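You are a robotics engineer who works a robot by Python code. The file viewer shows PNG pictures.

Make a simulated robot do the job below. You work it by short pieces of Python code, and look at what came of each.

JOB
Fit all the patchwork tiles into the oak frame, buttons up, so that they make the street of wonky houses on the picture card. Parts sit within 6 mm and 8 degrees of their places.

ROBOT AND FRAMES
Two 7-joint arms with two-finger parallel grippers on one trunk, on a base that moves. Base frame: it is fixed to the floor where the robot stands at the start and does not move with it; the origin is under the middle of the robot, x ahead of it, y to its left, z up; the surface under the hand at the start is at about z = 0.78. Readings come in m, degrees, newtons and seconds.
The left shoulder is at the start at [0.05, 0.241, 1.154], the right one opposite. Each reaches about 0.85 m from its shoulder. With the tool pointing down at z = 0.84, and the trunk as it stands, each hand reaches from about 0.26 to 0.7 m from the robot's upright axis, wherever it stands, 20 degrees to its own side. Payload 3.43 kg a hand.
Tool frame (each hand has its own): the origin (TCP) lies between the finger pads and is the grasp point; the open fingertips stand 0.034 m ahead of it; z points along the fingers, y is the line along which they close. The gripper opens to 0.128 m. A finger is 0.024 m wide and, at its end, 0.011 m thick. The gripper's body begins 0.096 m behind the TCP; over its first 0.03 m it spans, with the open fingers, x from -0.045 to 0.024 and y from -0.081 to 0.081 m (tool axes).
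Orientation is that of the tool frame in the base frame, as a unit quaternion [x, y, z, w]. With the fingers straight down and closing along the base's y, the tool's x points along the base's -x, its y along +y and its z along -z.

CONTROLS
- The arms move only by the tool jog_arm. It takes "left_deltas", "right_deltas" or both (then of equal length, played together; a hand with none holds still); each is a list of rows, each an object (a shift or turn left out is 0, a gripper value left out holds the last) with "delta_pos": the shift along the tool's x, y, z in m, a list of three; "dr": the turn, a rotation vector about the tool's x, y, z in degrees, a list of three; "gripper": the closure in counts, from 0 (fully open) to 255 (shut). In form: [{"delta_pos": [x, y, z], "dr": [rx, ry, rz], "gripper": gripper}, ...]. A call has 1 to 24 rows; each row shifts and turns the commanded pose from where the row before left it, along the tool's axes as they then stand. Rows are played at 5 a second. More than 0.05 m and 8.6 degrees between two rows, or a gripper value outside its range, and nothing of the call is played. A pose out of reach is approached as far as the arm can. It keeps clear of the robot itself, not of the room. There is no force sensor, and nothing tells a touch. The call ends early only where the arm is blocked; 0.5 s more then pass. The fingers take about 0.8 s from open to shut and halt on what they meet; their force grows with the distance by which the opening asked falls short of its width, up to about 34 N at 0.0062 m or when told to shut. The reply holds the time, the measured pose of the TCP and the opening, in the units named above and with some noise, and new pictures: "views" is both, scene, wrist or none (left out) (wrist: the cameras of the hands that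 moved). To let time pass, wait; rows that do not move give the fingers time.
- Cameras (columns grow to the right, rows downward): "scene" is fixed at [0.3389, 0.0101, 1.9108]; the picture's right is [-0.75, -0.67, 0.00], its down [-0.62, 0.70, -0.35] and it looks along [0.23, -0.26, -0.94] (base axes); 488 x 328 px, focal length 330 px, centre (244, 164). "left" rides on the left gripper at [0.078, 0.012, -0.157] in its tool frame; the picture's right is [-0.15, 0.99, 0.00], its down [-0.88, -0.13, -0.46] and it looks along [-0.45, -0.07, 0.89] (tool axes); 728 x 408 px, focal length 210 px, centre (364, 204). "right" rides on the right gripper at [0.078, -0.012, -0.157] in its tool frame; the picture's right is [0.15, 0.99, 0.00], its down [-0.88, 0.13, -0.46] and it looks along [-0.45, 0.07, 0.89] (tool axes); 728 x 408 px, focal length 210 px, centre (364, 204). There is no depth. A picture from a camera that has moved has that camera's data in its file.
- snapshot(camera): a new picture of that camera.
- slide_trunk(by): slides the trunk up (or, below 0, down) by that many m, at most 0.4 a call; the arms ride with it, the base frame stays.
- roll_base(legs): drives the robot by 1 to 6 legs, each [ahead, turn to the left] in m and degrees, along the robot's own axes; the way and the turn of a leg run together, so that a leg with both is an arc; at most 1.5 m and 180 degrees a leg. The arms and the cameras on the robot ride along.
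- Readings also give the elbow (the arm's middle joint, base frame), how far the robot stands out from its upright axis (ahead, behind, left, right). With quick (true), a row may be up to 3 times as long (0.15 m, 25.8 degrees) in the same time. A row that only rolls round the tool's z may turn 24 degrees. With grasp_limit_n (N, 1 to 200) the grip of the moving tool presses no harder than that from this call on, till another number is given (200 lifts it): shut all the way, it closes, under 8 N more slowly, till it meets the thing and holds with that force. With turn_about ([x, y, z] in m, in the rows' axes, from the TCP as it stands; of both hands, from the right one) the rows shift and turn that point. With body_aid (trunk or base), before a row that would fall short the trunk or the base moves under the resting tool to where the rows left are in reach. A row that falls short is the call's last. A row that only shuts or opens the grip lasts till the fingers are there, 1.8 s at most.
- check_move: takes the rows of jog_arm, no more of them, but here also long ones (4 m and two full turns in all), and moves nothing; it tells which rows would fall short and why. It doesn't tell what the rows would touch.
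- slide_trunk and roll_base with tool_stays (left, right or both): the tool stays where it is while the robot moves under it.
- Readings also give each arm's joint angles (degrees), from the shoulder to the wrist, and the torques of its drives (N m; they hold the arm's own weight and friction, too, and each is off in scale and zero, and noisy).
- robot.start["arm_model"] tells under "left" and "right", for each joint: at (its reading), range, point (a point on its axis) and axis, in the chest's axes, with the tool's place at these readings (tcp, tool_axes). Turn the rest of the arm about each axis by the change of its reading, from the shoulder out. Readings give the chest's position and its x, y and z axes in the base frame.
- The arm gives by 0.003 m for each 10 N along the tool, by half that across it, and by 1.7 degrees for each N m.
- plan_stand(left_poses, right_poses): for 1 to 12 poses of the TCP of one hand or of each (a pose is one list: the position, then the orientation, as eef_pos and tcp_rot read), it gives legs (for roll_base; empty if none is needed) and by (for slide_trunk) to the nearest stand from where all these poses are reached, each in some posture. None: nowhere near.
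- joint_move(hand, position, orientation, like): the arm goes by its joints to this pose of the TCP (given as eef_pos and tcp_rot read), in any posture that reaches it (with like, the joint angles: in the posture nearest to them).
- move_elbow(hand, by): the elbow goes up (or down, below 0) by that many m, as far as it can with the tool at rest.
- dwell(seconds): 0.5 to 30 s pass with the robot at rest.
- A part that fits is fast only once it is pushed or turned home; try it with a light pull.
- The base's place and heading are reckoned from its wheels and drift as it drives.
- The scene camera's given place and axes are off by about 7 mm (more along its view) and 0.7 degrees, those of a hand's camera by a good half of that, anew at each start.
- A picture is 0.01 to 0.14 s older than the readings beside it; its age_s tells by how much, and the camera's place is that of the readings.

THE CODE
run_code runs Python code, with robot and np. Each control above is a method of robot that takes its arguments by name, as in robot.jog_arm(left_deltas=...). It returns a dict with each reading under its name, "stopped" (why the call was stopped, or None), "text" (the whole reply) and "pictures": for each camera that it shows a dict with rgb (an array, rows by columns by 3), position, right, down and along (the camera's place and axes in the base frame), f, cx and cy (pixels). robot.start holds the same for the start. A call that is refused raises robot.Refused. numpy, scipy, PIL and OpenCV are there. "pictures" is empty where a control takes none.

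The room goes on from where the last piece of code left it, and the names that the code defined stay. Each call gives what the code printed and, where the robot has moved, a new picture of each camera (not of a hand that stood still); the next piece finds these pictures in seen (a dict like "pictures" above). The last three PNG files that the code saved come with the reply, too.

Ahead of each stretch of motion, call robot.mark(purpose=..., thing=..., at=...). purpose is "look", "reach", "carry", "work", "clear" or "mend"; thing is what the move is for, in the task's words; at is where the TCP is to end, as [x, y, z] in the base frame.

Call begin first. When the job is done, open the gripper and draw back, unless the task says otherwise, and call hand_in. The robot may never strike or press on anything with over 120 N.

Request:
begin()

```text
The code runs in /workdir/runs/start0.
time: 0.0
left_eef_pos: [0.438, 0.0405, 1.0973]
left_tcp_rot: [-0.002, 1.0, 0.0, 0.0]
left_width: 0.1281
left_joint angles: [116.1, 17.2, -91.7, 86.2, -65.4, 97.5, -109.7]
left_joint torques: [15.66, 0.79, 7.41, -2.15, 0.16, 0.0, -0.01]
left_elbow: [0.3204, 0.313, 1.2852]
right_eef_pos: [0.3856, -0.3317, 1.0454]
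right_tcp_rot: [-0.001, 1.0, 0.0, 0.0]
right_width: 0.1281
right_joint angles: [-17.3, 129.2, 22.1, 113.2, -55.1, 76.4, -147.4]
right_joint torques: [8.33, 7.07, 4.6, -3.26, 0.02, -0.05, -0.05]
right_elbow: [0.1287, -0.4782, 1.3401]
trunk travel left (down, up): [-0.325, 0.076]
robot x, y, heading: [-0.0012, -0.0006, -0.0]
stands out: [0.484, 0.28, 0.372, 0.551]
chest position: [-0.0006, -0.0007, 1.1537]
chest axes: [[1.0, 0.0, 0.0], [0.0, 1.0, 0.0], [0.0, 0.0, 1.0]]
at 0 s; pictures: scene, right, left
```

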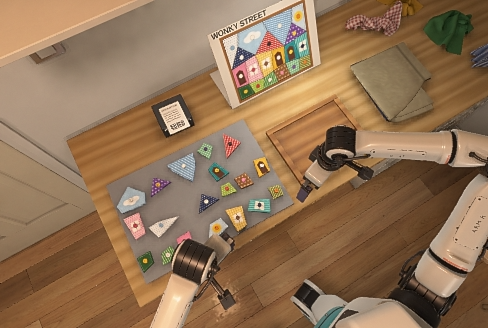

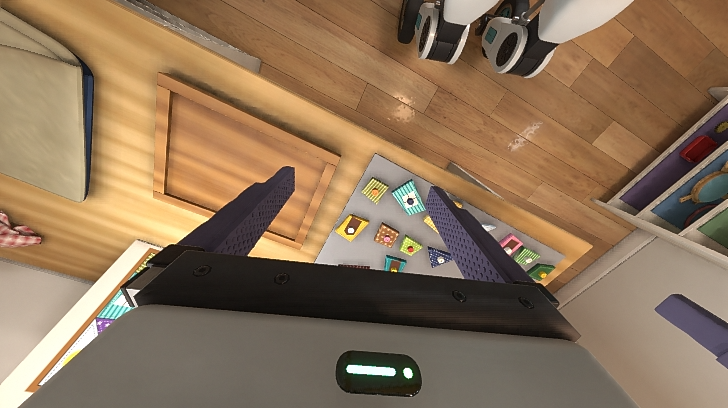

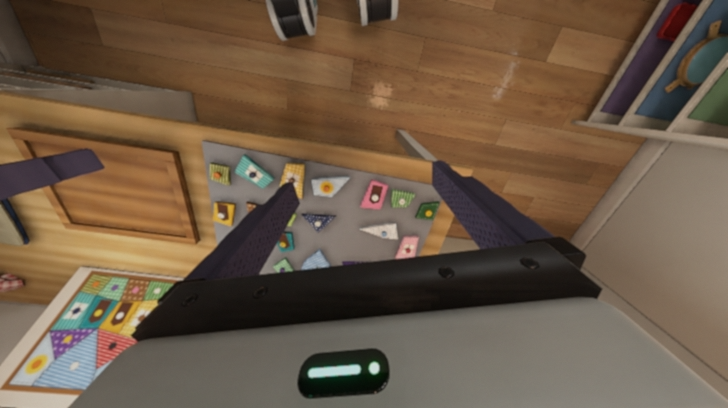

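```python
from PIL import Image
import cv2, json
st=robot.start
print(st.keys())
for k,v in st['pictures'].items():
    print(k,{a:(b if a!='rgb' else b.shape) for a,b in v.items()})
print(json.dumps(st['arm_model'],default=lambda o:np.asarray(o).tolist()))
def save(img,name,s=1,box=None):
    im=Image.fromarray(np.asarray(img).astype(np.uint8))
    if box: im=im.crop(box)
    if s!=1: im=im.resize((int(im.width*s),int(im.height*s)),Image.LANCZOS)
    im.save(name)
P=st['pictures']
save(P['scene']['rgb'],'a.png',5,(95,100,365,300))
save(P['scene']['rgb'],'b.png',8,(195,0,335,120))
save(P['left']['rgb'],'c.png',3,(0,100,480,408))
```

```text
dict_keys(['stopped', 'text', 'time', 'left_eef_pos', 'left_tcp_rot', 'left_width', 'left_joint angles', 'left_joint torques', 'left_elbow', 'right_eef_pos', 'right_tcp_rot', 'right_width', 'right_joint angles', 'right_joint torques', 'right_elbow', 'trunk travel left (down, up)', 'robot x, y, heading', 'stands out', 'chest position', 'chest axes', 'pictures', 'arm_model'])
scene {'position': array([0.3389, 0.0101, 1.9108]), 'right': array([-0.7468, -0.6651,  0.    ]), 'down': array([-0.6222,  0.6987, -0.3531]), 'along': array([ 0.2348, -0.2637, -0.9356]), 'f': 330.0, 'cx': 244.0, 'cy': 164.0, 'age_s': 0.065, 'rgb': (328, 488, 3)}
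right {'position': array([ 0.3073, -0.3445,  1.2026]), 'right': array([-1.465e-01,  9.893e-01,  7.000e-04]), 'down': array([0.8803, 0.13  , 0.4562]), 'along': array([ 0.4511,  0.0675, -0.8899]), 'f': 209.9, 'cx': 364.0, 'cy': 204.0, 'age_s': 0.043, 'rgb': (408, 728, 3)}
left {'position': array([0.362 , 0.053 , 1.2529]), 'right': array([1.459e-01, 9.893e-01, 1.000e-04]), 'down': array([ 0.8806, -0.13  ,  0.4557]), 'along': array([ 0.4508, -0.0664, -0.8902]), 'f': 209.9, 'cx': 364.0, 'cy': 204.0, 'age_s': 0.049, 'rgb': (408, 728, 3)}
{"left": {"at": [116.11, 17.22, -91.67, 86.18, -65.41, 97.53, -109.67], "range": [[-66.0, 170.0], [-23.0, 147.0], [-147.0, 147.0], [2.0, 144.0], [-164.0, 164.0], [-115.0, 115.0], [-172.0, 172.0]], "point": [[0.05, 0.1767, 0.0], [0.05, 0.2411, 0.0], [0.1298, 0.2687, 0.0391], [0.3214, 0.3138, 0.1324], [0.3704, 0.2314, 0.1533], [0.4387, 0.0411, 0.1802], [0.4387, 0.0411, 0.1252]], "axis": [[0.0, -1.0, 0.0], [-0.4402, 0.0, 0.8979], [-0.8577, -0.296, -0.4204], [0.4322, 0.0278, -0.9013], [-0.335, 0.9329, -0.1319], [0.9411, 0.338, 0.0002], [-0.0004, 0.0006, 1.0]], "slides": [false, false, false, false, false, false, false], "tcp": [0.4388, 0.041, -0.0558], "tool_axes": [[-1.0, -0.0015, -0.0004], [-0.0015, 1.0, -0.0006], [0.0004, -0.0006, -1.0]]}, "right": {"at": [-17.29, 129.19, 22.07, 113.15, -55.12, 76.41, -147.43], "range": [[-66.0, 170.0], [-23.0, 147.0], [-147.0, 147.0], [2.0, 144.0], [-164.0, 164.0], [-115.0, 115.0], [-172.0, 172.0]], "point": [[0.05, -0.1768, 0.0], [0.05, -0.2412, 0.0], [0.0675, -0.3132, 0.0561], [0.1276, -0.4767, 0.1871], [0.2174, -0.4388, 0.1757], [0.3845, -0.3321, 0.1278], [0.3845, -0.3321, 0.0728]], "axis": [[0.0, -1.0, 0.0], [-0.9548, 0.0, 0.2972], [0.1878, -0.775, 0.6034], [-0.1454, 0.5856, 0.7974], [0.8193, 0.523, -0.2348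], [-0.5381, 0.8429, 0.0], [0.0001, 0.0001, -1.0]], "slides": [false, false, false, false, false, false, false], "tcp": [0.3846, -0.3321, -0.1082], "tool_axes": [[-1.0, 0.0002, -0.0001], [0.0002, 1.0, 0.0001], [0.0001, 0.0001, -1.0]]}}
at 0 s; pictures: a.png, b.png, c.png
```

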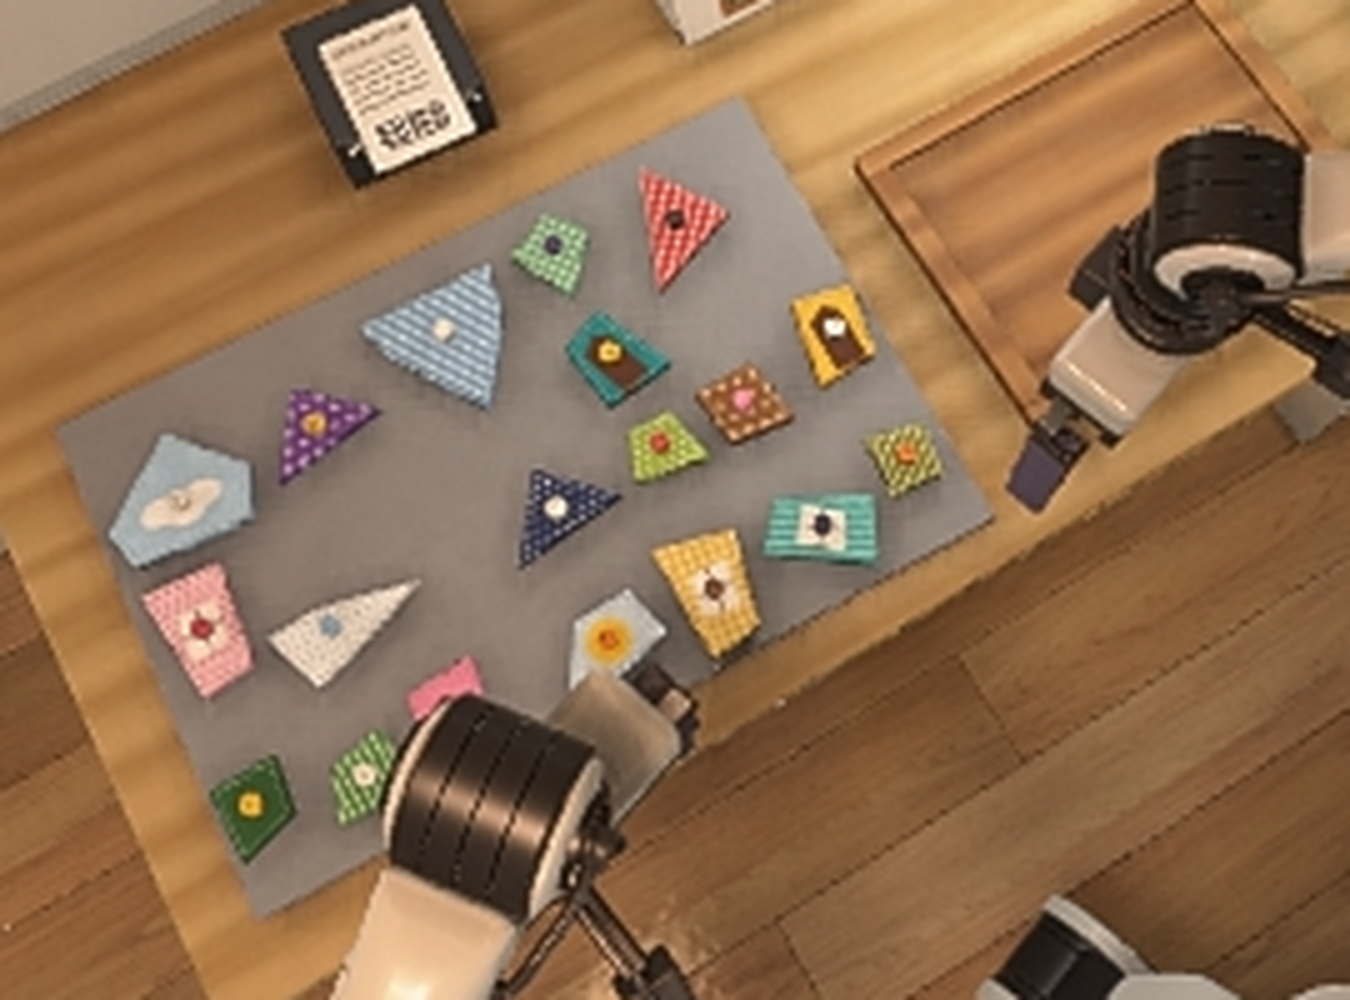

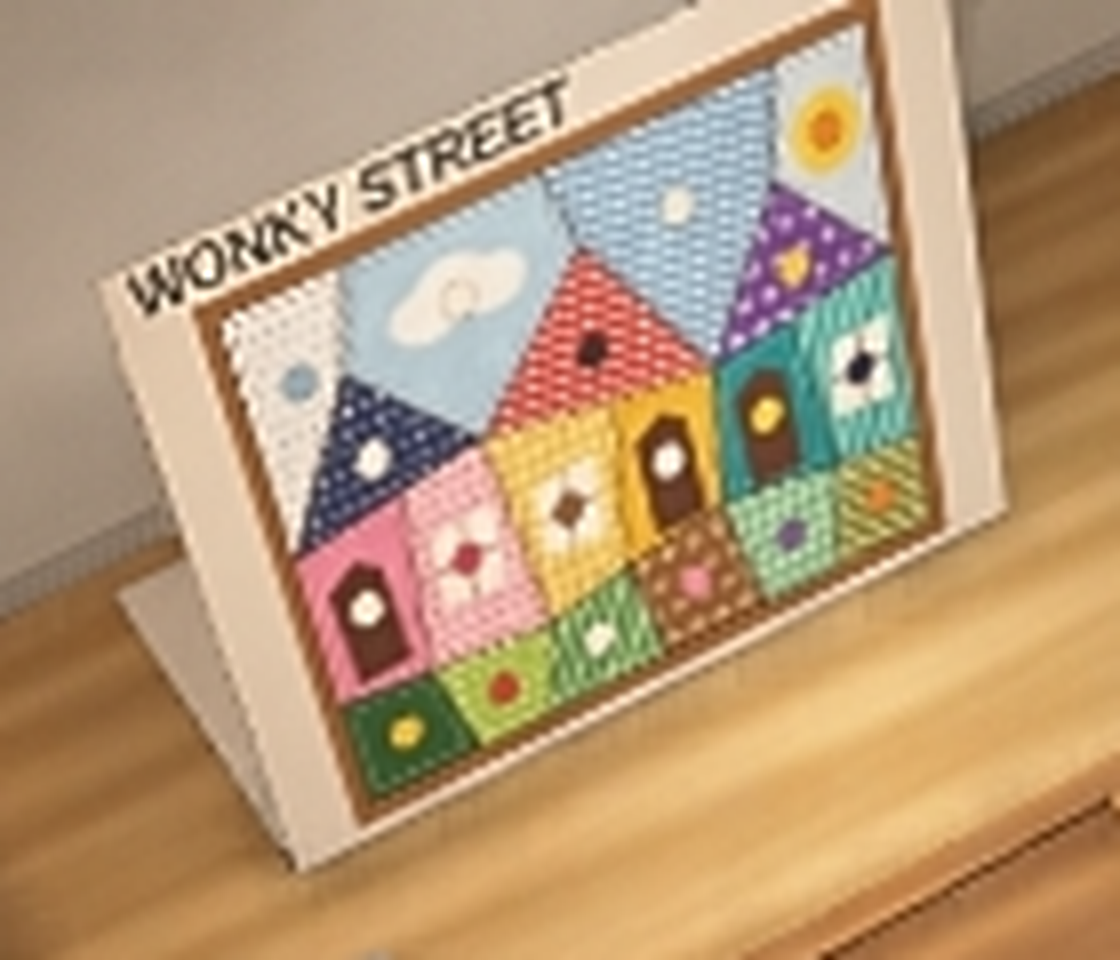

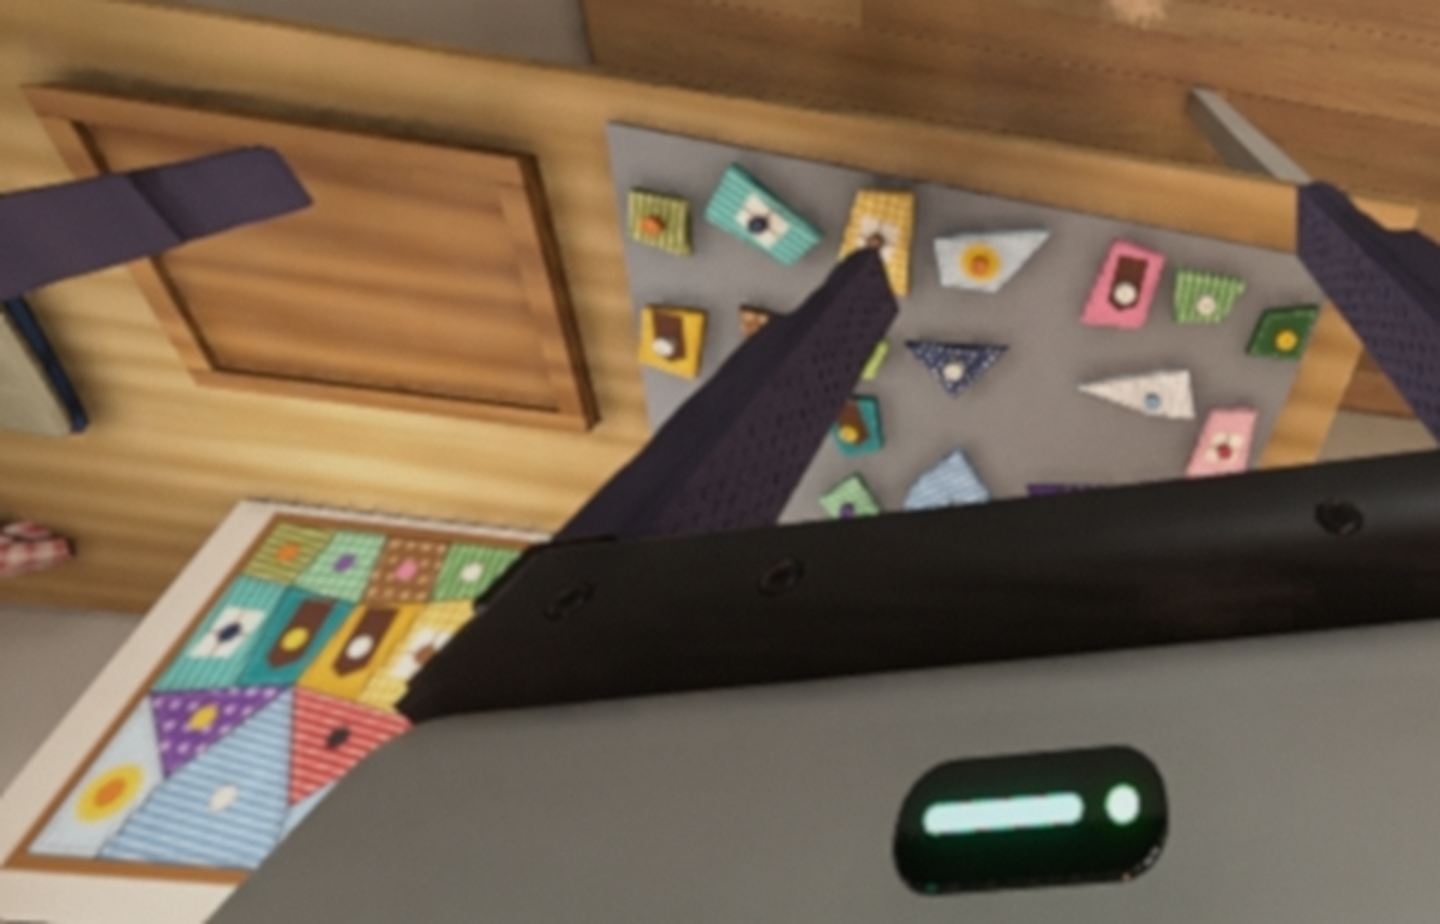

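```python
import time
from scipy.spatial.transform import Rotation as Rot
def snap(cam,n=1):
    acc=None
    for i in range(n):
        r=robot.snapshot(camera=cam); p=r['pictures'][cam]
        acc=p['rgb'].astype(np.float32) if acc is None else acc+p['rgb']
    p=dict(p); p['rgb']=acc/n; p['reply']={k:v for k,v in r.items() if k not in('pictures',)}
    return p
def proj(p,X):
    X=np.asarray(X,float); d=X-p['position']
    z=d@p['along']
    return np.stack([p['cx']+p['f']*(d@p['right'])/z,p['cy']+p['f']*(d@p['down'])/z],-1)
def ray(p,uv):
    uv=np.asarray(uv,float)
    return p['along']+((uv[...,0:1]-p['cx'])/p['f'])*p['right']+((uv[...,1:2]-p['cy'])/p['f'])*p['down']
def back(p,uv,z):
    d=ray(p,uv); t=(z-p['position'][2])/d[...,2:3]
    return p['position']+t*d
def rect(p,x0,x1,y0,y1,z,res=0.0005):
    # top view: up = +x, left = +y
    H=int(round((x1-x0)/res)); W=int(round((y1-y0)/res))
    xs=x1-(np.arange(H)+.5)*res; ys=y1-(np.arange(W)+.5)*res
    X=np.stack([np.repeat(xs[:,None],W,1),np.repeat(ys[None],H,0),np.full((H,W),z)],-1)
    uv=proj(p,X).astype(np.float32)-0.5
    return np.clip(cv2.remap(p['rgb'].astype(np.float32),uv[...,0],uv[...,1],cv2.INTER_CUBIC),0,255)
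def grid(img,x0,x1,y0,y1,res,step=0.05):
    im=np.ascontiguousarray(img.astype(np.uint8))
    for x in np.arange(np.ceil(x0/step)*step,x1,step):
        r=int((x1-x)/res); cv2.line(im,(0,r),(12,r),(255,0,0),1); cv2.putText(im,'%.2f'%x,(14,r+4),0,0.4,(255,255,0),1)
        for y in np.arange(np.ceil(y0/step)*step,y1,step):
            c=int((y1-y)/res); cv2.drawMarker(im,(c,r),(0,255,255),cv2.MARKER_CROSS,5,1)
    for y in np.arange(np.ceil(y0/step)*step,y1,step):
        c=int((y1-y)/res); cv2.line(im,(c,0),(c,12),(255,0,0),1); cv2.putText(im,'%.2f'%y,(c-15,24),0,0.4,(255,255,0),1)
    return im
t=time.time()
S0=snap('scene',8); L0=snap('left',6); R0=snap('right',6)
print(time.time()-t, S0['reply'].keys(), S0['reply'].get('time'))
B=(0.25,0.95,-0.65,0.40)
for p,n in((S0,'a'),(L0,'b'),(R0,'c')):
    save(grid(rect(p,*B,0.785,0.0007),*B,0.0007),n+'.png')
```

```text
10.413216352462769 dict_keys(['stopped', 'text', 'taken']) None
at 0 s; pictures: a.png, b.png, c.png
```

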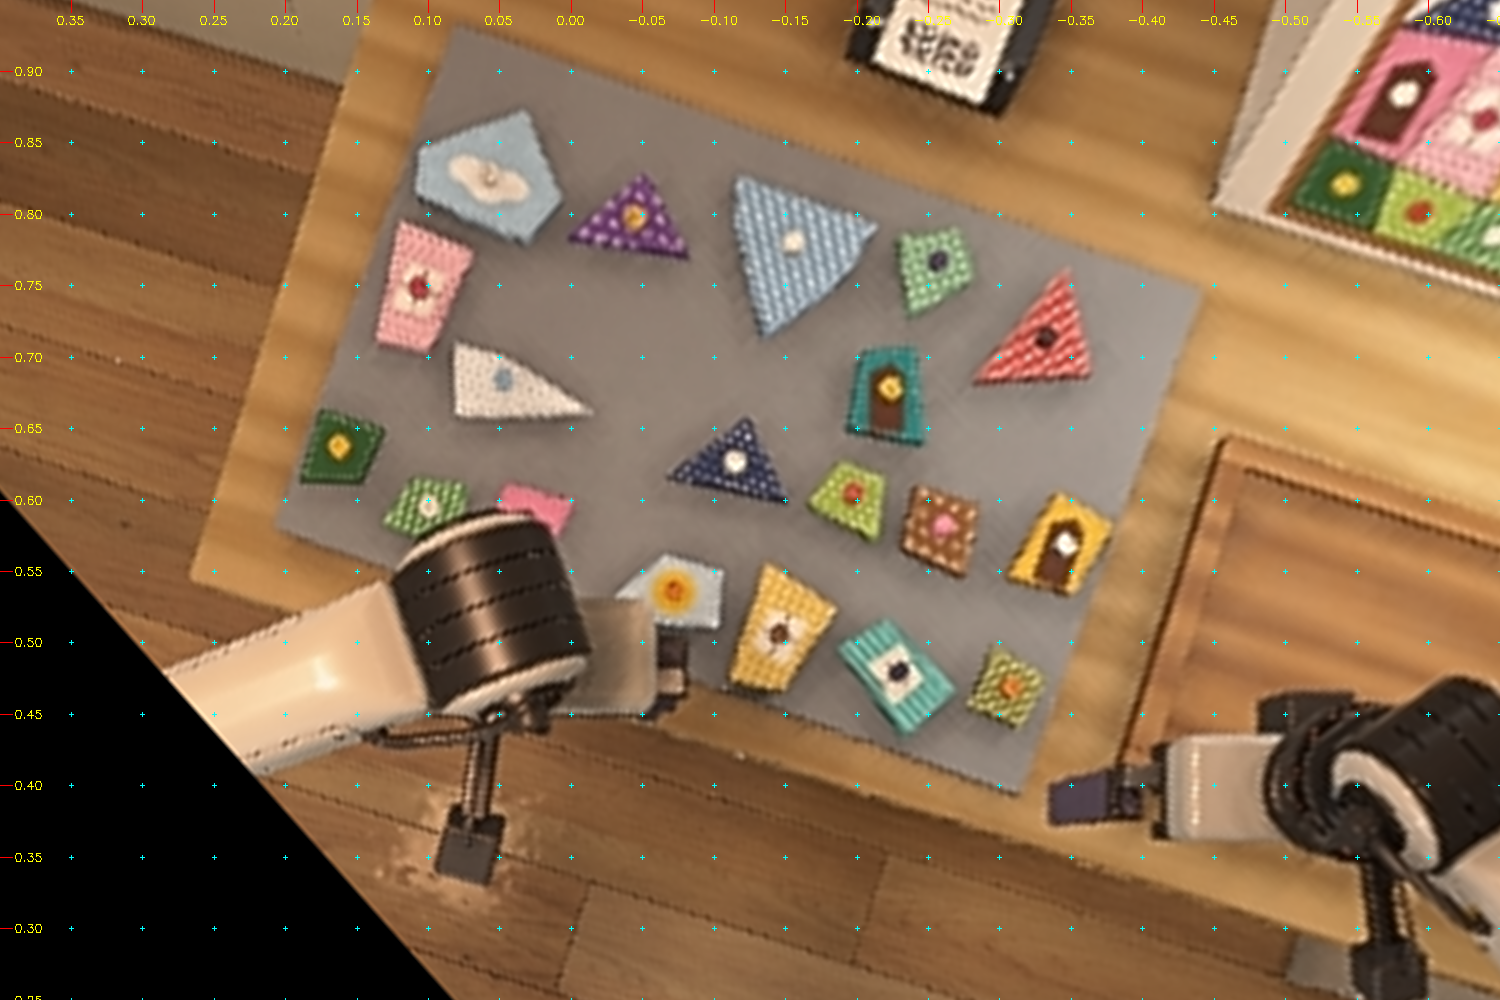

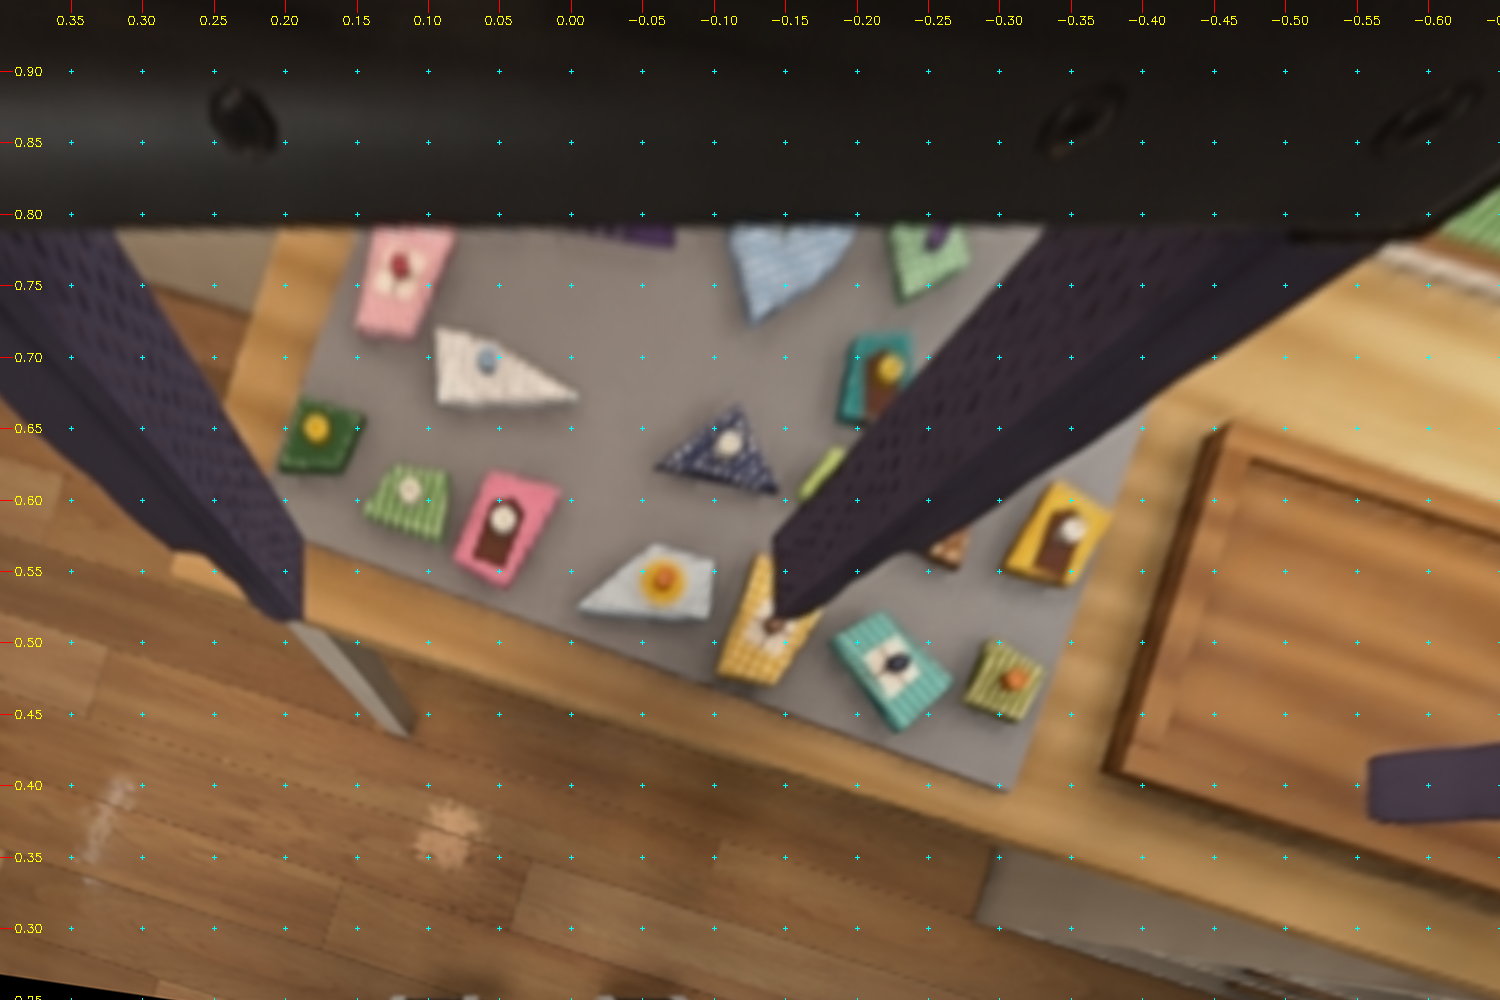

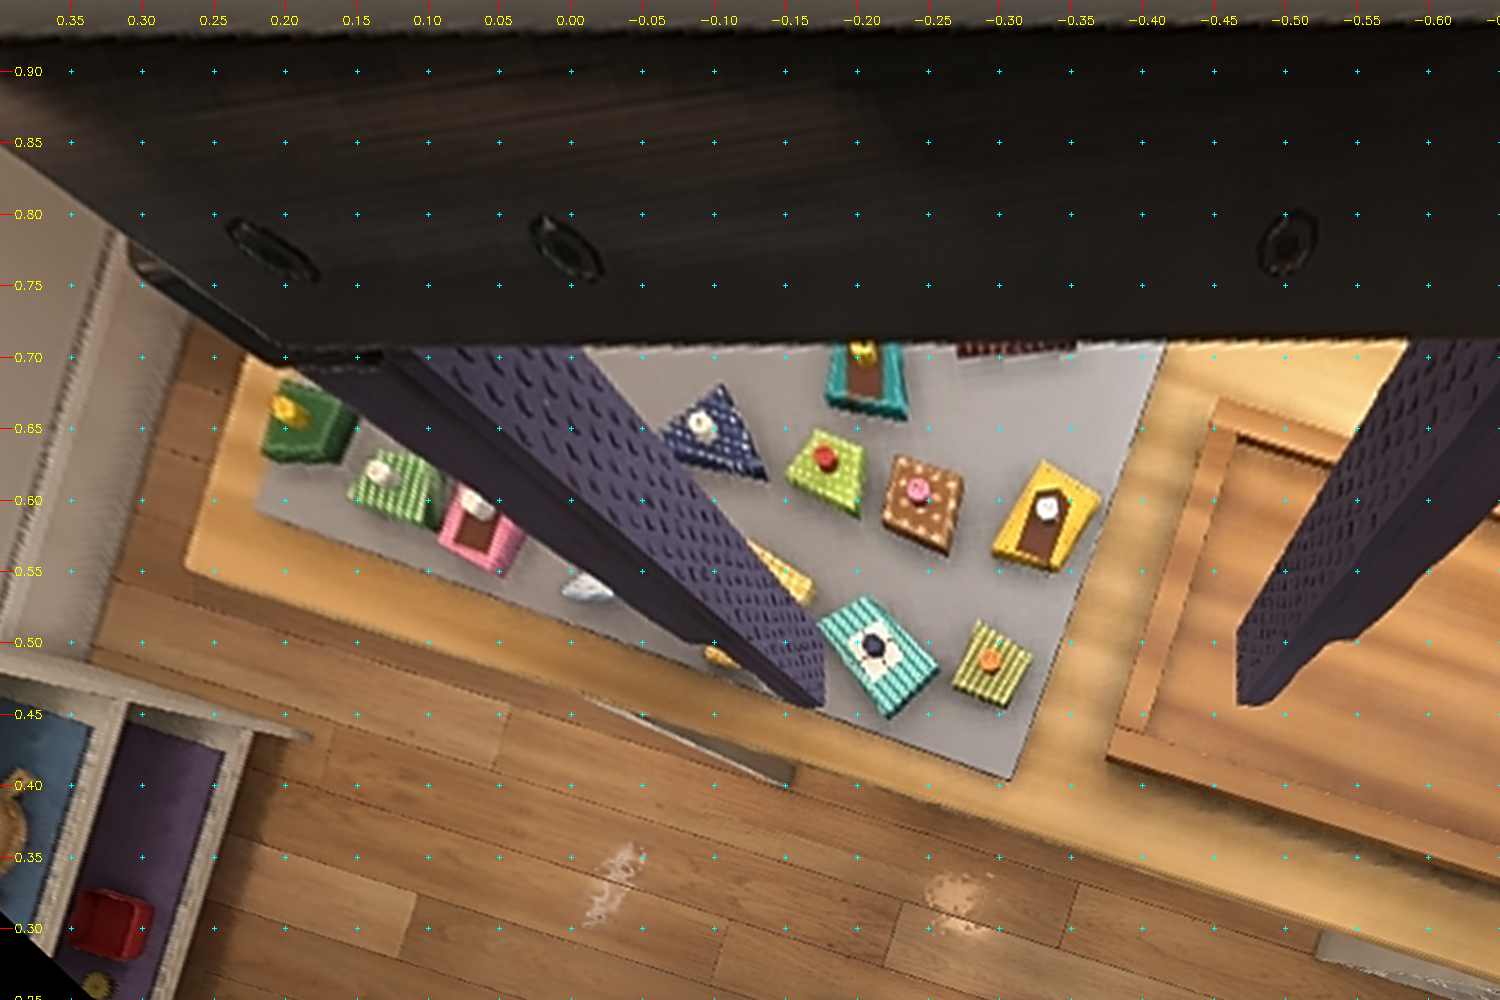

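```python
print(S0['reply'])
B=(-0.4,1.0,-1.0,0.7)
save(grid(rect(S0,*B,0.05,0.0015),*B,0.0015,0.1),'a.png')
save(grid(rect(R0,*B,0.05,0.0015),*B,0.0015,0.1),'b.png')
save(S0['rgb'],'c.png',3)
```

```text
{'stopped': None, 'text': 'taken', 'taken': ''}
at 0 s; pictures: a.png, b.png, c.png
```

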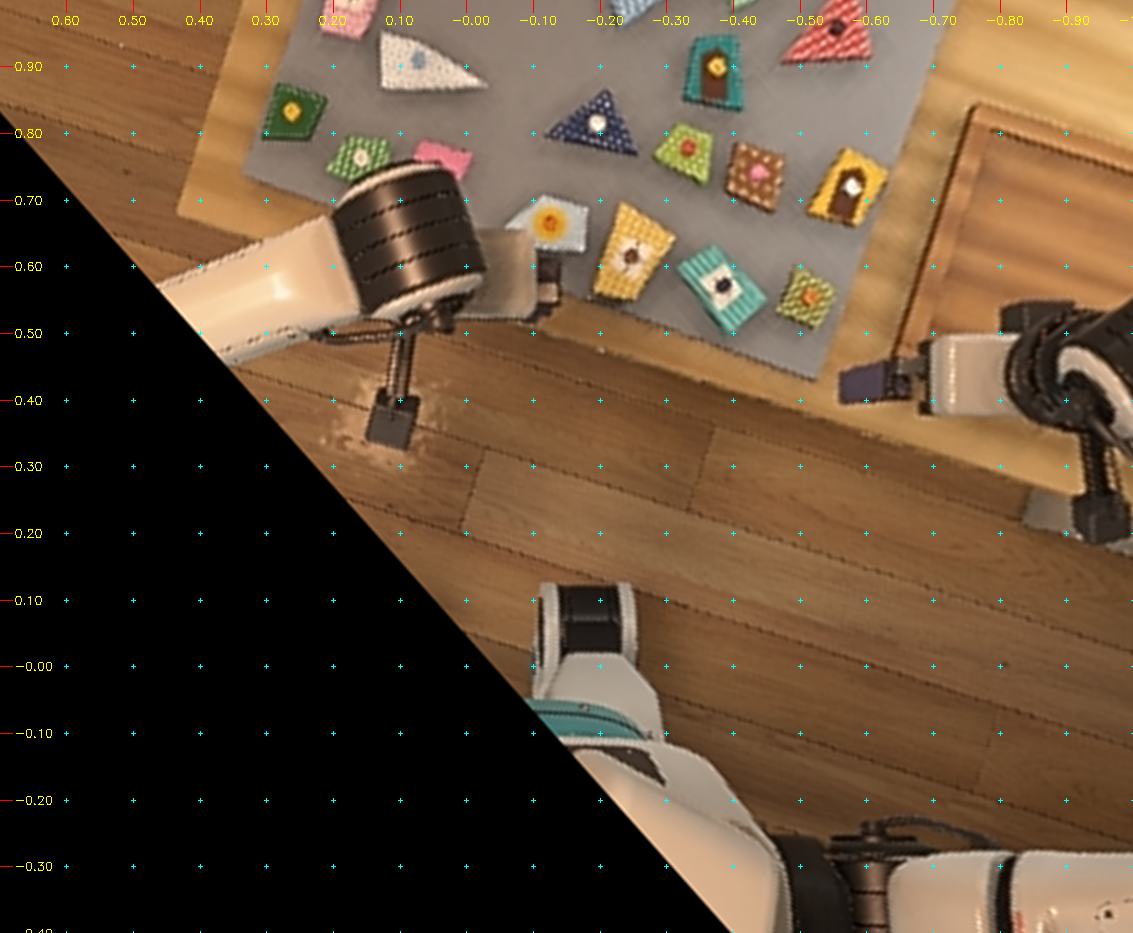

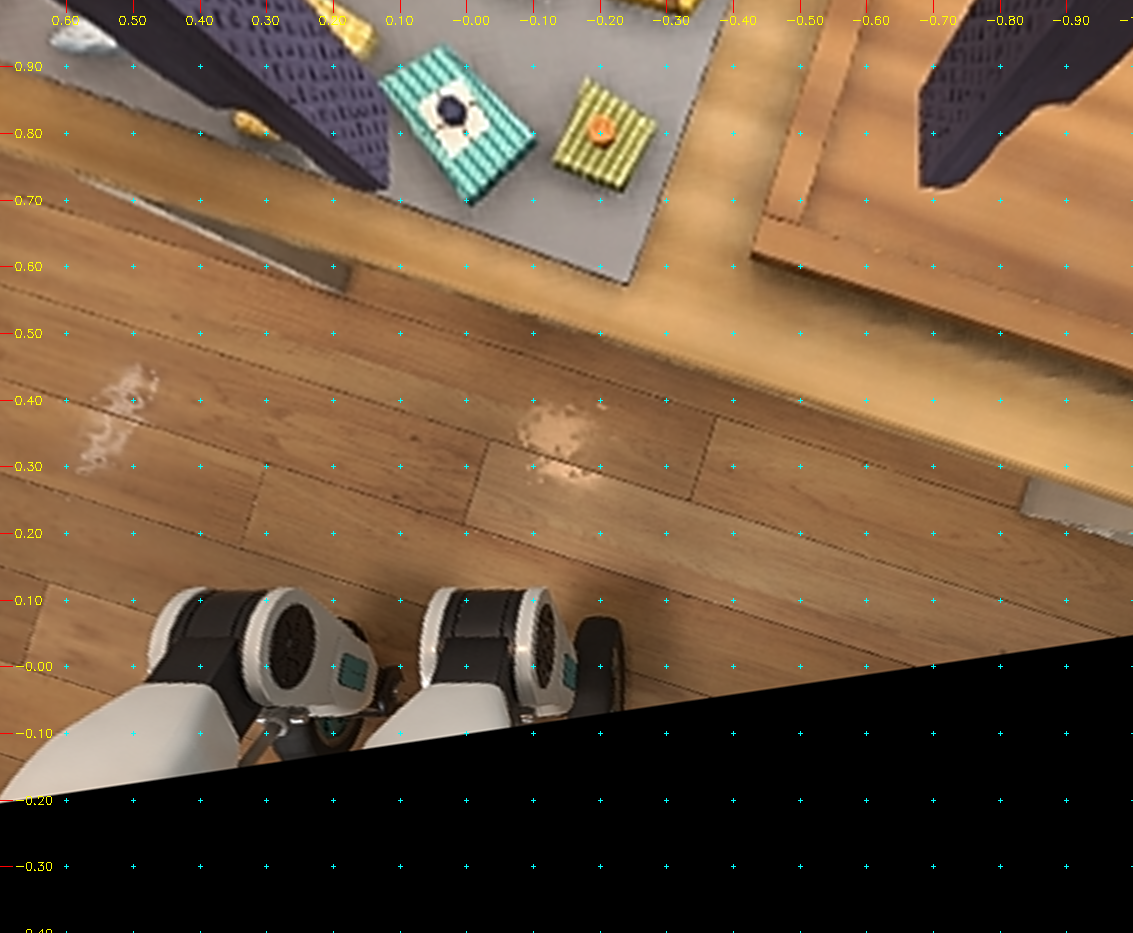

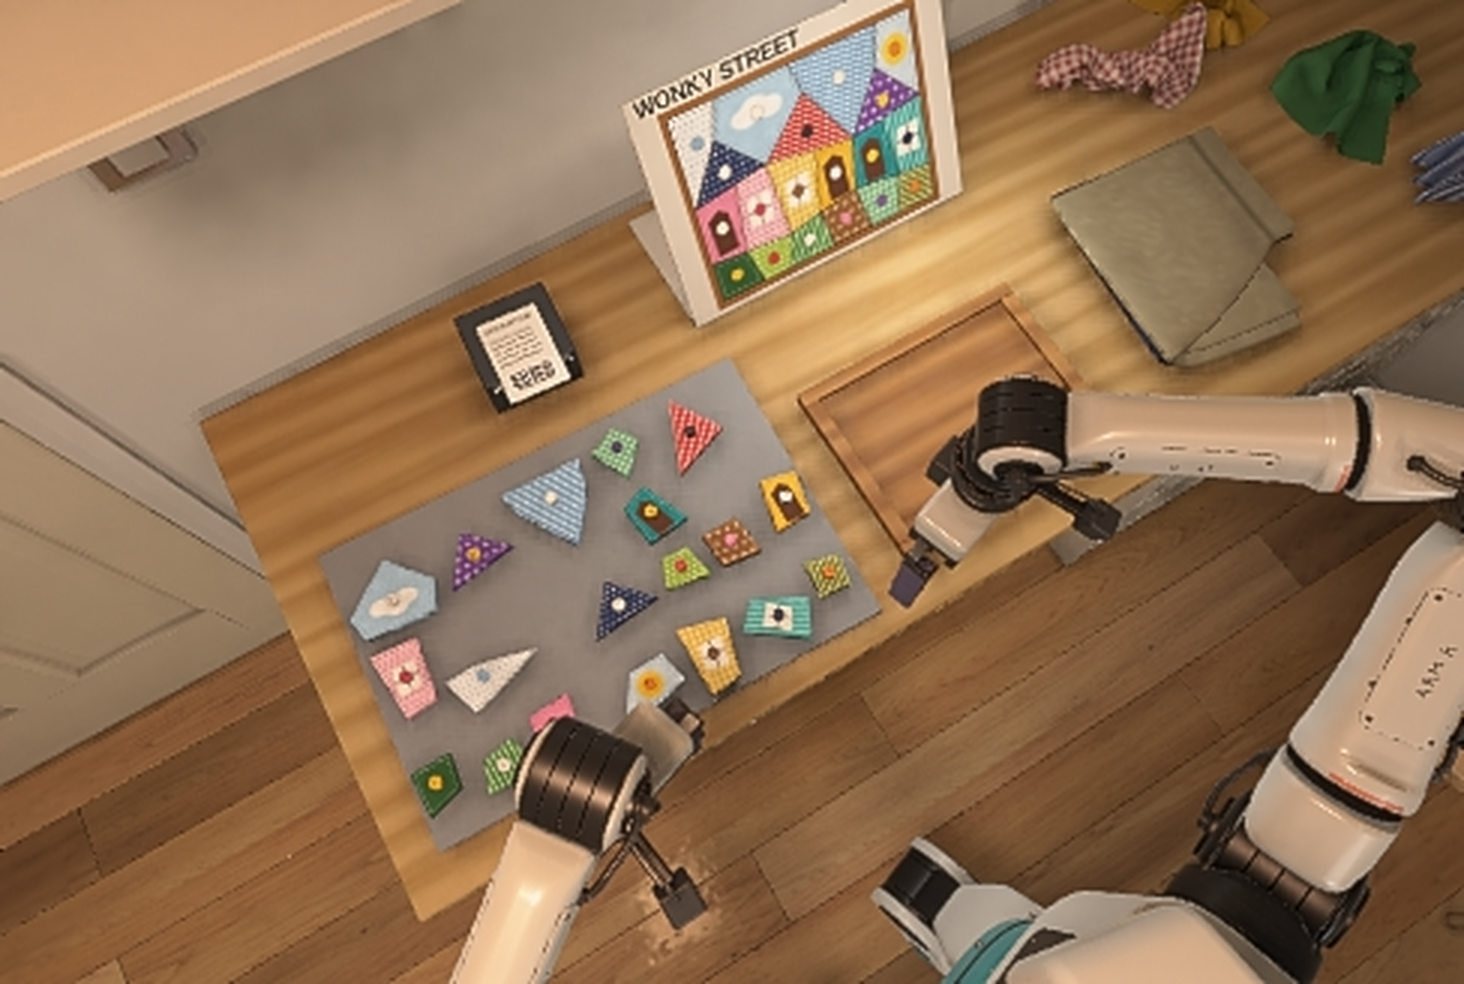

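```python
from scipy.optimize import least_squares
AM=st['arm_model']
def fk(q,side='right',full=False):
    m=AM[side]; Rm=np.eye(3); t=np.zeros(3); pts=[]
    for i in range(7):
        a=np.array(m['axis'][i],float); a/=np.linalg.norm(a); p=np.array(m['point'][i])
        pts.append(Rm@p+t)
        Ri=Rot.from_rotvec(a*np.radians(q[i]-m['at'][i])).as_matrix()
        t=t+Rm@(p-Ri@p); Rm=Rm@Ri
    pos=Rm@np.array(m['tcp'])+t; Rt=Rm@np.array(m['tool_axes']).T
    return (pos,Rt,np.array(pts)) if full else (pos,Rt)
def Rdown(yaw): return Rot.from_euler('z',yaw,degrees=True).as_matrix()@np.diag([-1.,1,-1])
def quat(yaw): return Rot.from_matrix(Rdown(yaw)).as_quat().tolist()
pp=fk(AM['right']['at'],full=True)[2]
print(np.linalg.norm(pp[3]-pp[1]),np.linalg.norm(pp[5]-pp[3]))
T0=dict(cloud=(0.826,0.058),purple=(0.798,-0.045),bstripe=(0.780,-0.155),mint=(0.767,-0.257),red=(0.713,-0.332),pinkwin=(0.75,0.106),white=(0.684,0.047),tealdoor=(0.679,-0.223),dgreen=(0.638,0.163),navy=(0.627,-0.115),lime=(0.604,-0.198),brown=(0.583,-0.261),yeldoor=(0.569,-0.346),gstripe=(0.596,0.10),pinkdoor=(0.577,0.035),sun=(0.536,-0.072),yelwin=(0.505,-0.145),tealwin=(0.479,-0.229),olive=(0.469,-0.308))
B=(0.2,0.75,-0.85,-0.3)
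save(grid(rect(S0,*B,0.785,0.0006),*B,0.0006),'a.png')
save(grid(rect(R0,*B,0.785,0.0006),*B,0.0006),'b.png')
ps=[[0.835,0.07,0.83]+quat(-60),[0.76,0.12,0.83]+quat(-60),[0.645,0.18,0.83]+quat(-60),[0.47,-0.30,0.83]+quat(-60),[0.48,-0.22,0.83]+quat(-60),[0.52,-0.72,0.83]+quat(-90),[0.36,-0.67,0.83]+quat(-90),[0.43,-0.42,0.83]+quat(-90)]
r=robot.plan_stand(right_poses=ps); print(r['text'])
```

```text
0.3106258521115073 0.30070460588424647
legs: None
by: None
at 0 s; pictures: scene, a.png, b.png
```

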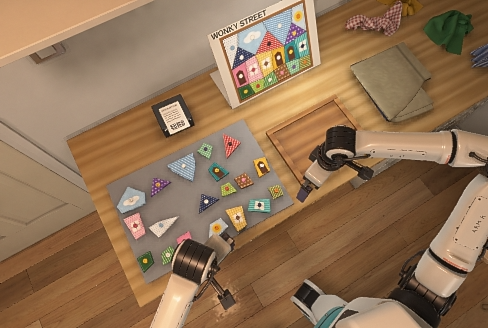

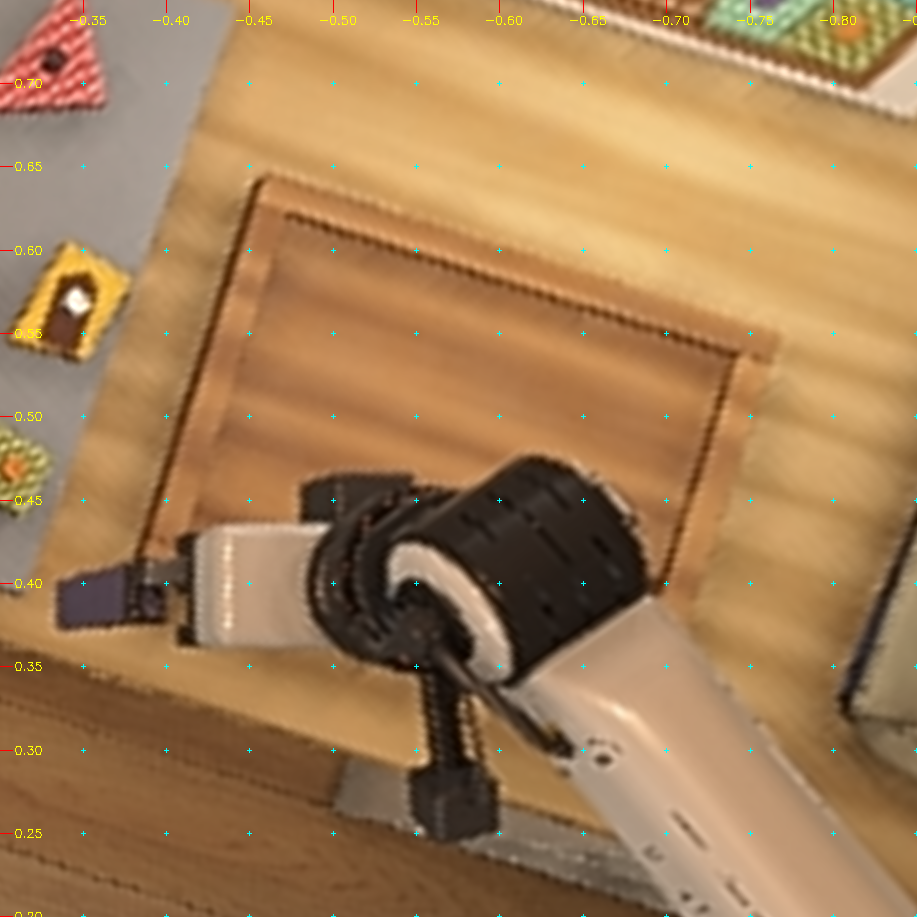

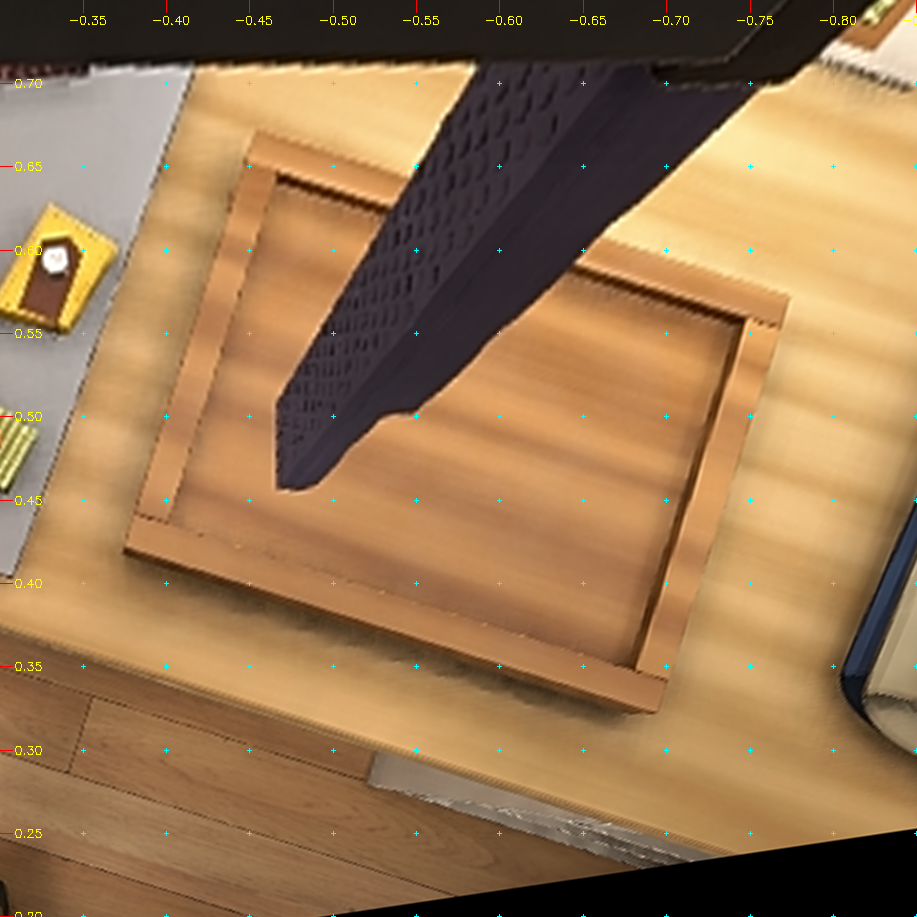

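```python
RNG=np.array(AM['right']['range'])
def ik_all(wp,side='right',yaw=None,n=72):
    # wp: TCP in chest axes, tool down; ideal SRS arm; returns list of (swivel,q1..q6,az)
    sg=-1 if side=='right' else 1
    Sh=np.array([0.05,sg*0.2412,0]); W=np.array(wp)+[0,0,0.236]; l1,l2=0.3106,0.3007
    d=W-Sh; D=np.linalg.norm(d)
    if D>l1+l2 or D<0.05: return []
    a=(l1*l1-l2*l2+D*D)/(2*D); h=np.sqrt(max(l1*l1-a*a,0)); e=d/D
    up=np.array([0,0,1.])-e*e[2]; up/=np.linalg.norm(up); out=np.cross(e,up)
    res=[]
    for s in np.linspace(-180,180,n,endpoint=False):
        E=Sh+a*e+h*(np.cos(np.radians(s))*up+np.sin(np.radians(s))*out)
        ua=(E-Sh)/l1; fa=(W-E)/l2
        q4=np.degrees(np.arccos(np.clip(ua@fa,-1,1))); q6=np.degrees(np.arccos(-fa[2]))
        q2a=np.degrees(np.arcsin(sg*ua[1])); q1a=np.degrees(np.arctan2(ua[0],-ua[2]))
        for q1,q2 in((q1a,q2a),((q1a+360)%360-180,180-q2a)):
            m=min(q1+66,170-q1,q2+23,147-q2,q4-2,144-q4,115-q6)
            if m>0: res.append((round(s),round(q1),round(q2),round(q4),round(q6),round(np.degrees(np.arctan2(fa[1],fa[0]))),round(E[2],2),round(m)))
    return res
print(ik_all([0.3846,-0.3321,-0.1082],n=24))
for k in ([0.835,0.07],[0.645,0.18],[0.47,-0.30],[0.48,-0.22],[0.52,-0.72],[0.36,-0.67],[0.43,-0.42]):
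    print(k,ik_all([k[0]-0.24,k[1]-0.03,0.85-1.154],n=12))
for sub in ([0,1,2,3,4],[0,1,2,5],[0,5],[0,6],[0,7],[3,4,5,6,7],[0]):
    print(sub,robot.plan_stand(right_poses=[ps[i] for i in sub])['text'].replace('\n',' '))
```

```text
[(-30, 153, -17, 106, 63, -42, np.float64(0.26), 6), (-15, 159, -6, 106, 58, -30, np.float64(0.29), 11), (0, 162, 5, 106, 56, -15, np.float64(0.3), 8), (15, 164, 16, 106, 58, -1, np.float64(0.29), 6), (30, 165, 28, 106, 63, 12, np.float64(0.26), 5), (45, 162, 40, 106, 70, 22, np.float64(0.23), 8), (45, -18, 140, 106, 70, 22, np.float64(0.23), 7), (60, 156, 51, 106, 80, 30, np.float64(0.18), 14), (60, -24, 129, 106, 80, 30, np.float64(0.18), 18), (75, 144, 60, 106, 90, 36, np.float64(0.13), 25), (75, -36, 120, 106, 90, 36, np.float64(0.13), 25), (90, 121, 65, 106, 102, 41, np.float64(0.07), 13), (90, -59, 115, 106, 102, 41, np.float64(0.07), 7), (105, 93, 64, 106, 114, 43, np.float64(0.01), 1)]
[0.835, 0.07] []
[0.645, 0.18] [(60, 98, -23, 59, 69, 75, np.float64(0.04), 0), (90, 83, -19, 59, 84, 78, np.float64(-0.03), 4), (120, 68, -20, 59, 98, 74, np.float64(-0.11), 3)]
[0.47, -0.3] [(-30, 130, -8, 139, 28, -113, np.float64(0.2), 5), (0, 142, 17, 139, 1, 154, np.float64(0.23), 5), (30, 151, 44, 139, 28, 61, np.float64(0.2), 5), (30, -29, 136, 139, 28, 61, np.float64(0.2), 5), (60, 161, 71, 139, 57, 54, np.float64(0.1), 5), (60, -19, 109, 139, 57, 54, np.float64(0.1), 5), (90, -32, 82, 139, 84, 47, np.float64(-0.04), 5), (90, 148, 98, 139, 84, 47, np.float64(-0.04), 5), (120, -16, 54, 139, 111, 36, np.float64(-0.17), 4), (120, 164, 126, 139, 111, 36, np.float64(-0.17), 4)]
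[0.48, -0.22] [(0, 138, 2, 141, 3, 177, np.float64(0.23), 3), (30, 136, 29, 141, 29, 89, np.float64(0.2), 3), (60, 123, 56, 141, 57, 80, np.float64(0.1), 3), (60, -57, 124, 141, 57, 80, np.float64(0.1), 3), (90, 68, 71, 141, 84, 72, np.float64(-0.04), 3), (120, 16, 54, 141, 111, 60, np.float64(-0.17), 3)]
[0.52, -0.72] [(-180, 36, 52, 46, 107, -66, np.float64(-0.15), 8), (-150, 50, 46, 46, 103, -77, np.float64(-0.14), 12), (-120, 66, 43, 46, 95, -86, np.float64(-0.09), 20), (-90, 81, 43, 46, 84, -89, np.float64(-0.03), 31), (-60, 97, 46, 46, 72, -87, np.float64(0.02), 43), (-30, 111, 52, 46, 63, -79, np.float64(0.07), 44), (0, 124, 61, 46, 60, -66, np.float64(0.08), 44), (0, -56, 119, 46, 60, -66, np.float64(0.08), 10), (30, 135, 72, 46, 63, -53, np.float64(0.07), 35), (30, -45, 108, 46, 63, -53, np.float64(0.07), 21), (60, 134, 83, 46, 72, -44, np.float64(0.02), 36), (60, -46, 97, 46, 72, -44, np.float64(0.02), 20), (90, 13, 83, 46, 84, -42, np.float64(-0.03), 31), (120, 12, 72, 46, 95, -45, np.float64(-0.09), 20), (150, 23, 61, 46, 103, -54, np.float64(-0.14), 12)]
[0.36, -0.67] [(-120, 57, 39, 80, 102, -117, np.float64(-0.13), 13), (-90, 81, 42, 80, 84, -122, np.float64(-0.03), 31), (-60, 107, 46, 80, 64, -120, np.float64(0.06), 51), (-30, 134, 52, 80, 48, -107, np.float64(0.13), 36), (-30, -46, 128, 80, 48, -107, np.float64(0.13), 19), (0, 166, 58, 80, 41, -81, np.float64(0.16), 4), (0, -14, 122, 80, 41, -81, np.float64(0.16), 25), (30, 23, 118, 80, 48, -55, np.float64(0.13), 29), (60, 64, 118, 80, 64, -43, np.float64(0.06), 29), (90, 102, 121, 80, 84, -40, np.float64(-0.03), 26), (120, -45, 53, 80, 102, -46, np.float64(-0.13), 13), (120, 135, 127, 80, 102, -46, np.float64(-0.13), 13)]
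[0.43, -0.42] [(-120, 56, -9, 130, 110, -114, np.float64(-0.17), 5), (-90, 83, -7, 130, 84, -124, np.float64(-0.04), 14), (-60, 108, 2, 130, 57, -128, np.float64(0.1), 14), (-30, 131, 17, 130, 29, -126, np.float64(0.19), 14), (0, 153, 34, 130, 8, -56, np.float64(0.23), 14), (0, -27, 146, 130, 8, -56, np.float64(0.23), 1), (30, 1, 129, 130, 29, 13, np.float64(0.19), 14), (60, 47, 117, 130, 57, 16, np.float64(0.1), 14), (90, 104, 121, 130, 84, 11, np.float64(-0.04), 14), (120, -40, 44, 130, 110, 2, np.float64(-0.17), 5), (120, 140, 136, 130, 110, 2, np.float64(-0.17), 5)]
[0, 1, 2, 3, 4] legs: [[0.0, 51.3], [0.4802, 0.0], [0.0, -51.3]] by: 0.0
[0, 1, 2, 5] legs: [[0.0, -33.7], [0.2704, 0.0], [0.0, 93.7]] by: -0.2
[0, 5] legs: [[0.0, -33.7], [0.2704, 0.0], [0.0, 93.7]] by: -0.2
[0, 6] legs: [[0.225, 0.0], [0.0, 30.0]] by: -0.1
[0, 7] legs: [[0.0, 18.4], [0.2372, 0.0], [0.0, 11.6]] by: 0.0
[3, 4, 5, 6, 7] legs: [[0.0, -45.0], [0.2121, 0.0], [0.0, 45.0]] by: 0.0
[0] legs: [[0.0, 18.4], [0.2372, 0.0], [0.0, 11.6]] by: 0.0
at 0 s; pictures: scene
```

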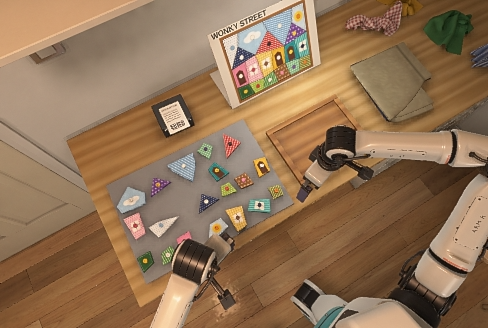

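```python
def rotm(a,deg):
    return Rot.from_rotvec(np.asarray(a)*np.radians(deg)[...,None]).as_matrix()
def zero_axes(side):
    m=AM[side]; Rm=np.eye(3); ax=[]
    for i in range(7):
        a=np.array(m['axis'][i],float); a/=np.linalg.norm(a)
        ax.append(Rm@a); Rm=Rm@Rot.from_rotvec(a*np.radians(-m['at'][i])).as_matrix()
    return np.round(np.array(ax),2),np.round(Rm@np.array(m['tool_axes']).T,2)
for s in('right','left'): print(s,*zero_axes(s),fk(np.zeros(7),s)[0],sep='\n')
```

```text
right
[[ 0. -1.  0.]
 [-1.  0. -0.]
 [-0. -0. -1.]
 [-0. -1.  0.]
 [ 0.  0. -1.]
 [-0. -1.  0.]
 [ 0. -0. -1.]]
[[-1.  0.  0.]
 [ 0.  1. -0.]
 [-0. -0. -1.]]
[ 0.05004766 -0.24134644 -0.84602533]
left
[[ 0. -1.  0.]
 [ 1.  0.  0.]
 [-0.  0.  1.]
 [ 0. -1.  0.]
 [-0. -0.  1.]
 [-0. -1.  0.]
 [-0. -0.  1.]]
[[-1.  0.  0.]
 [ 0.  1.  0.]
 [-0.  0. -1.]]
[ 0.05005555  0.24118064 -0.8459727 ]
at 0 s; pictures: none, as the robot has not moved
```

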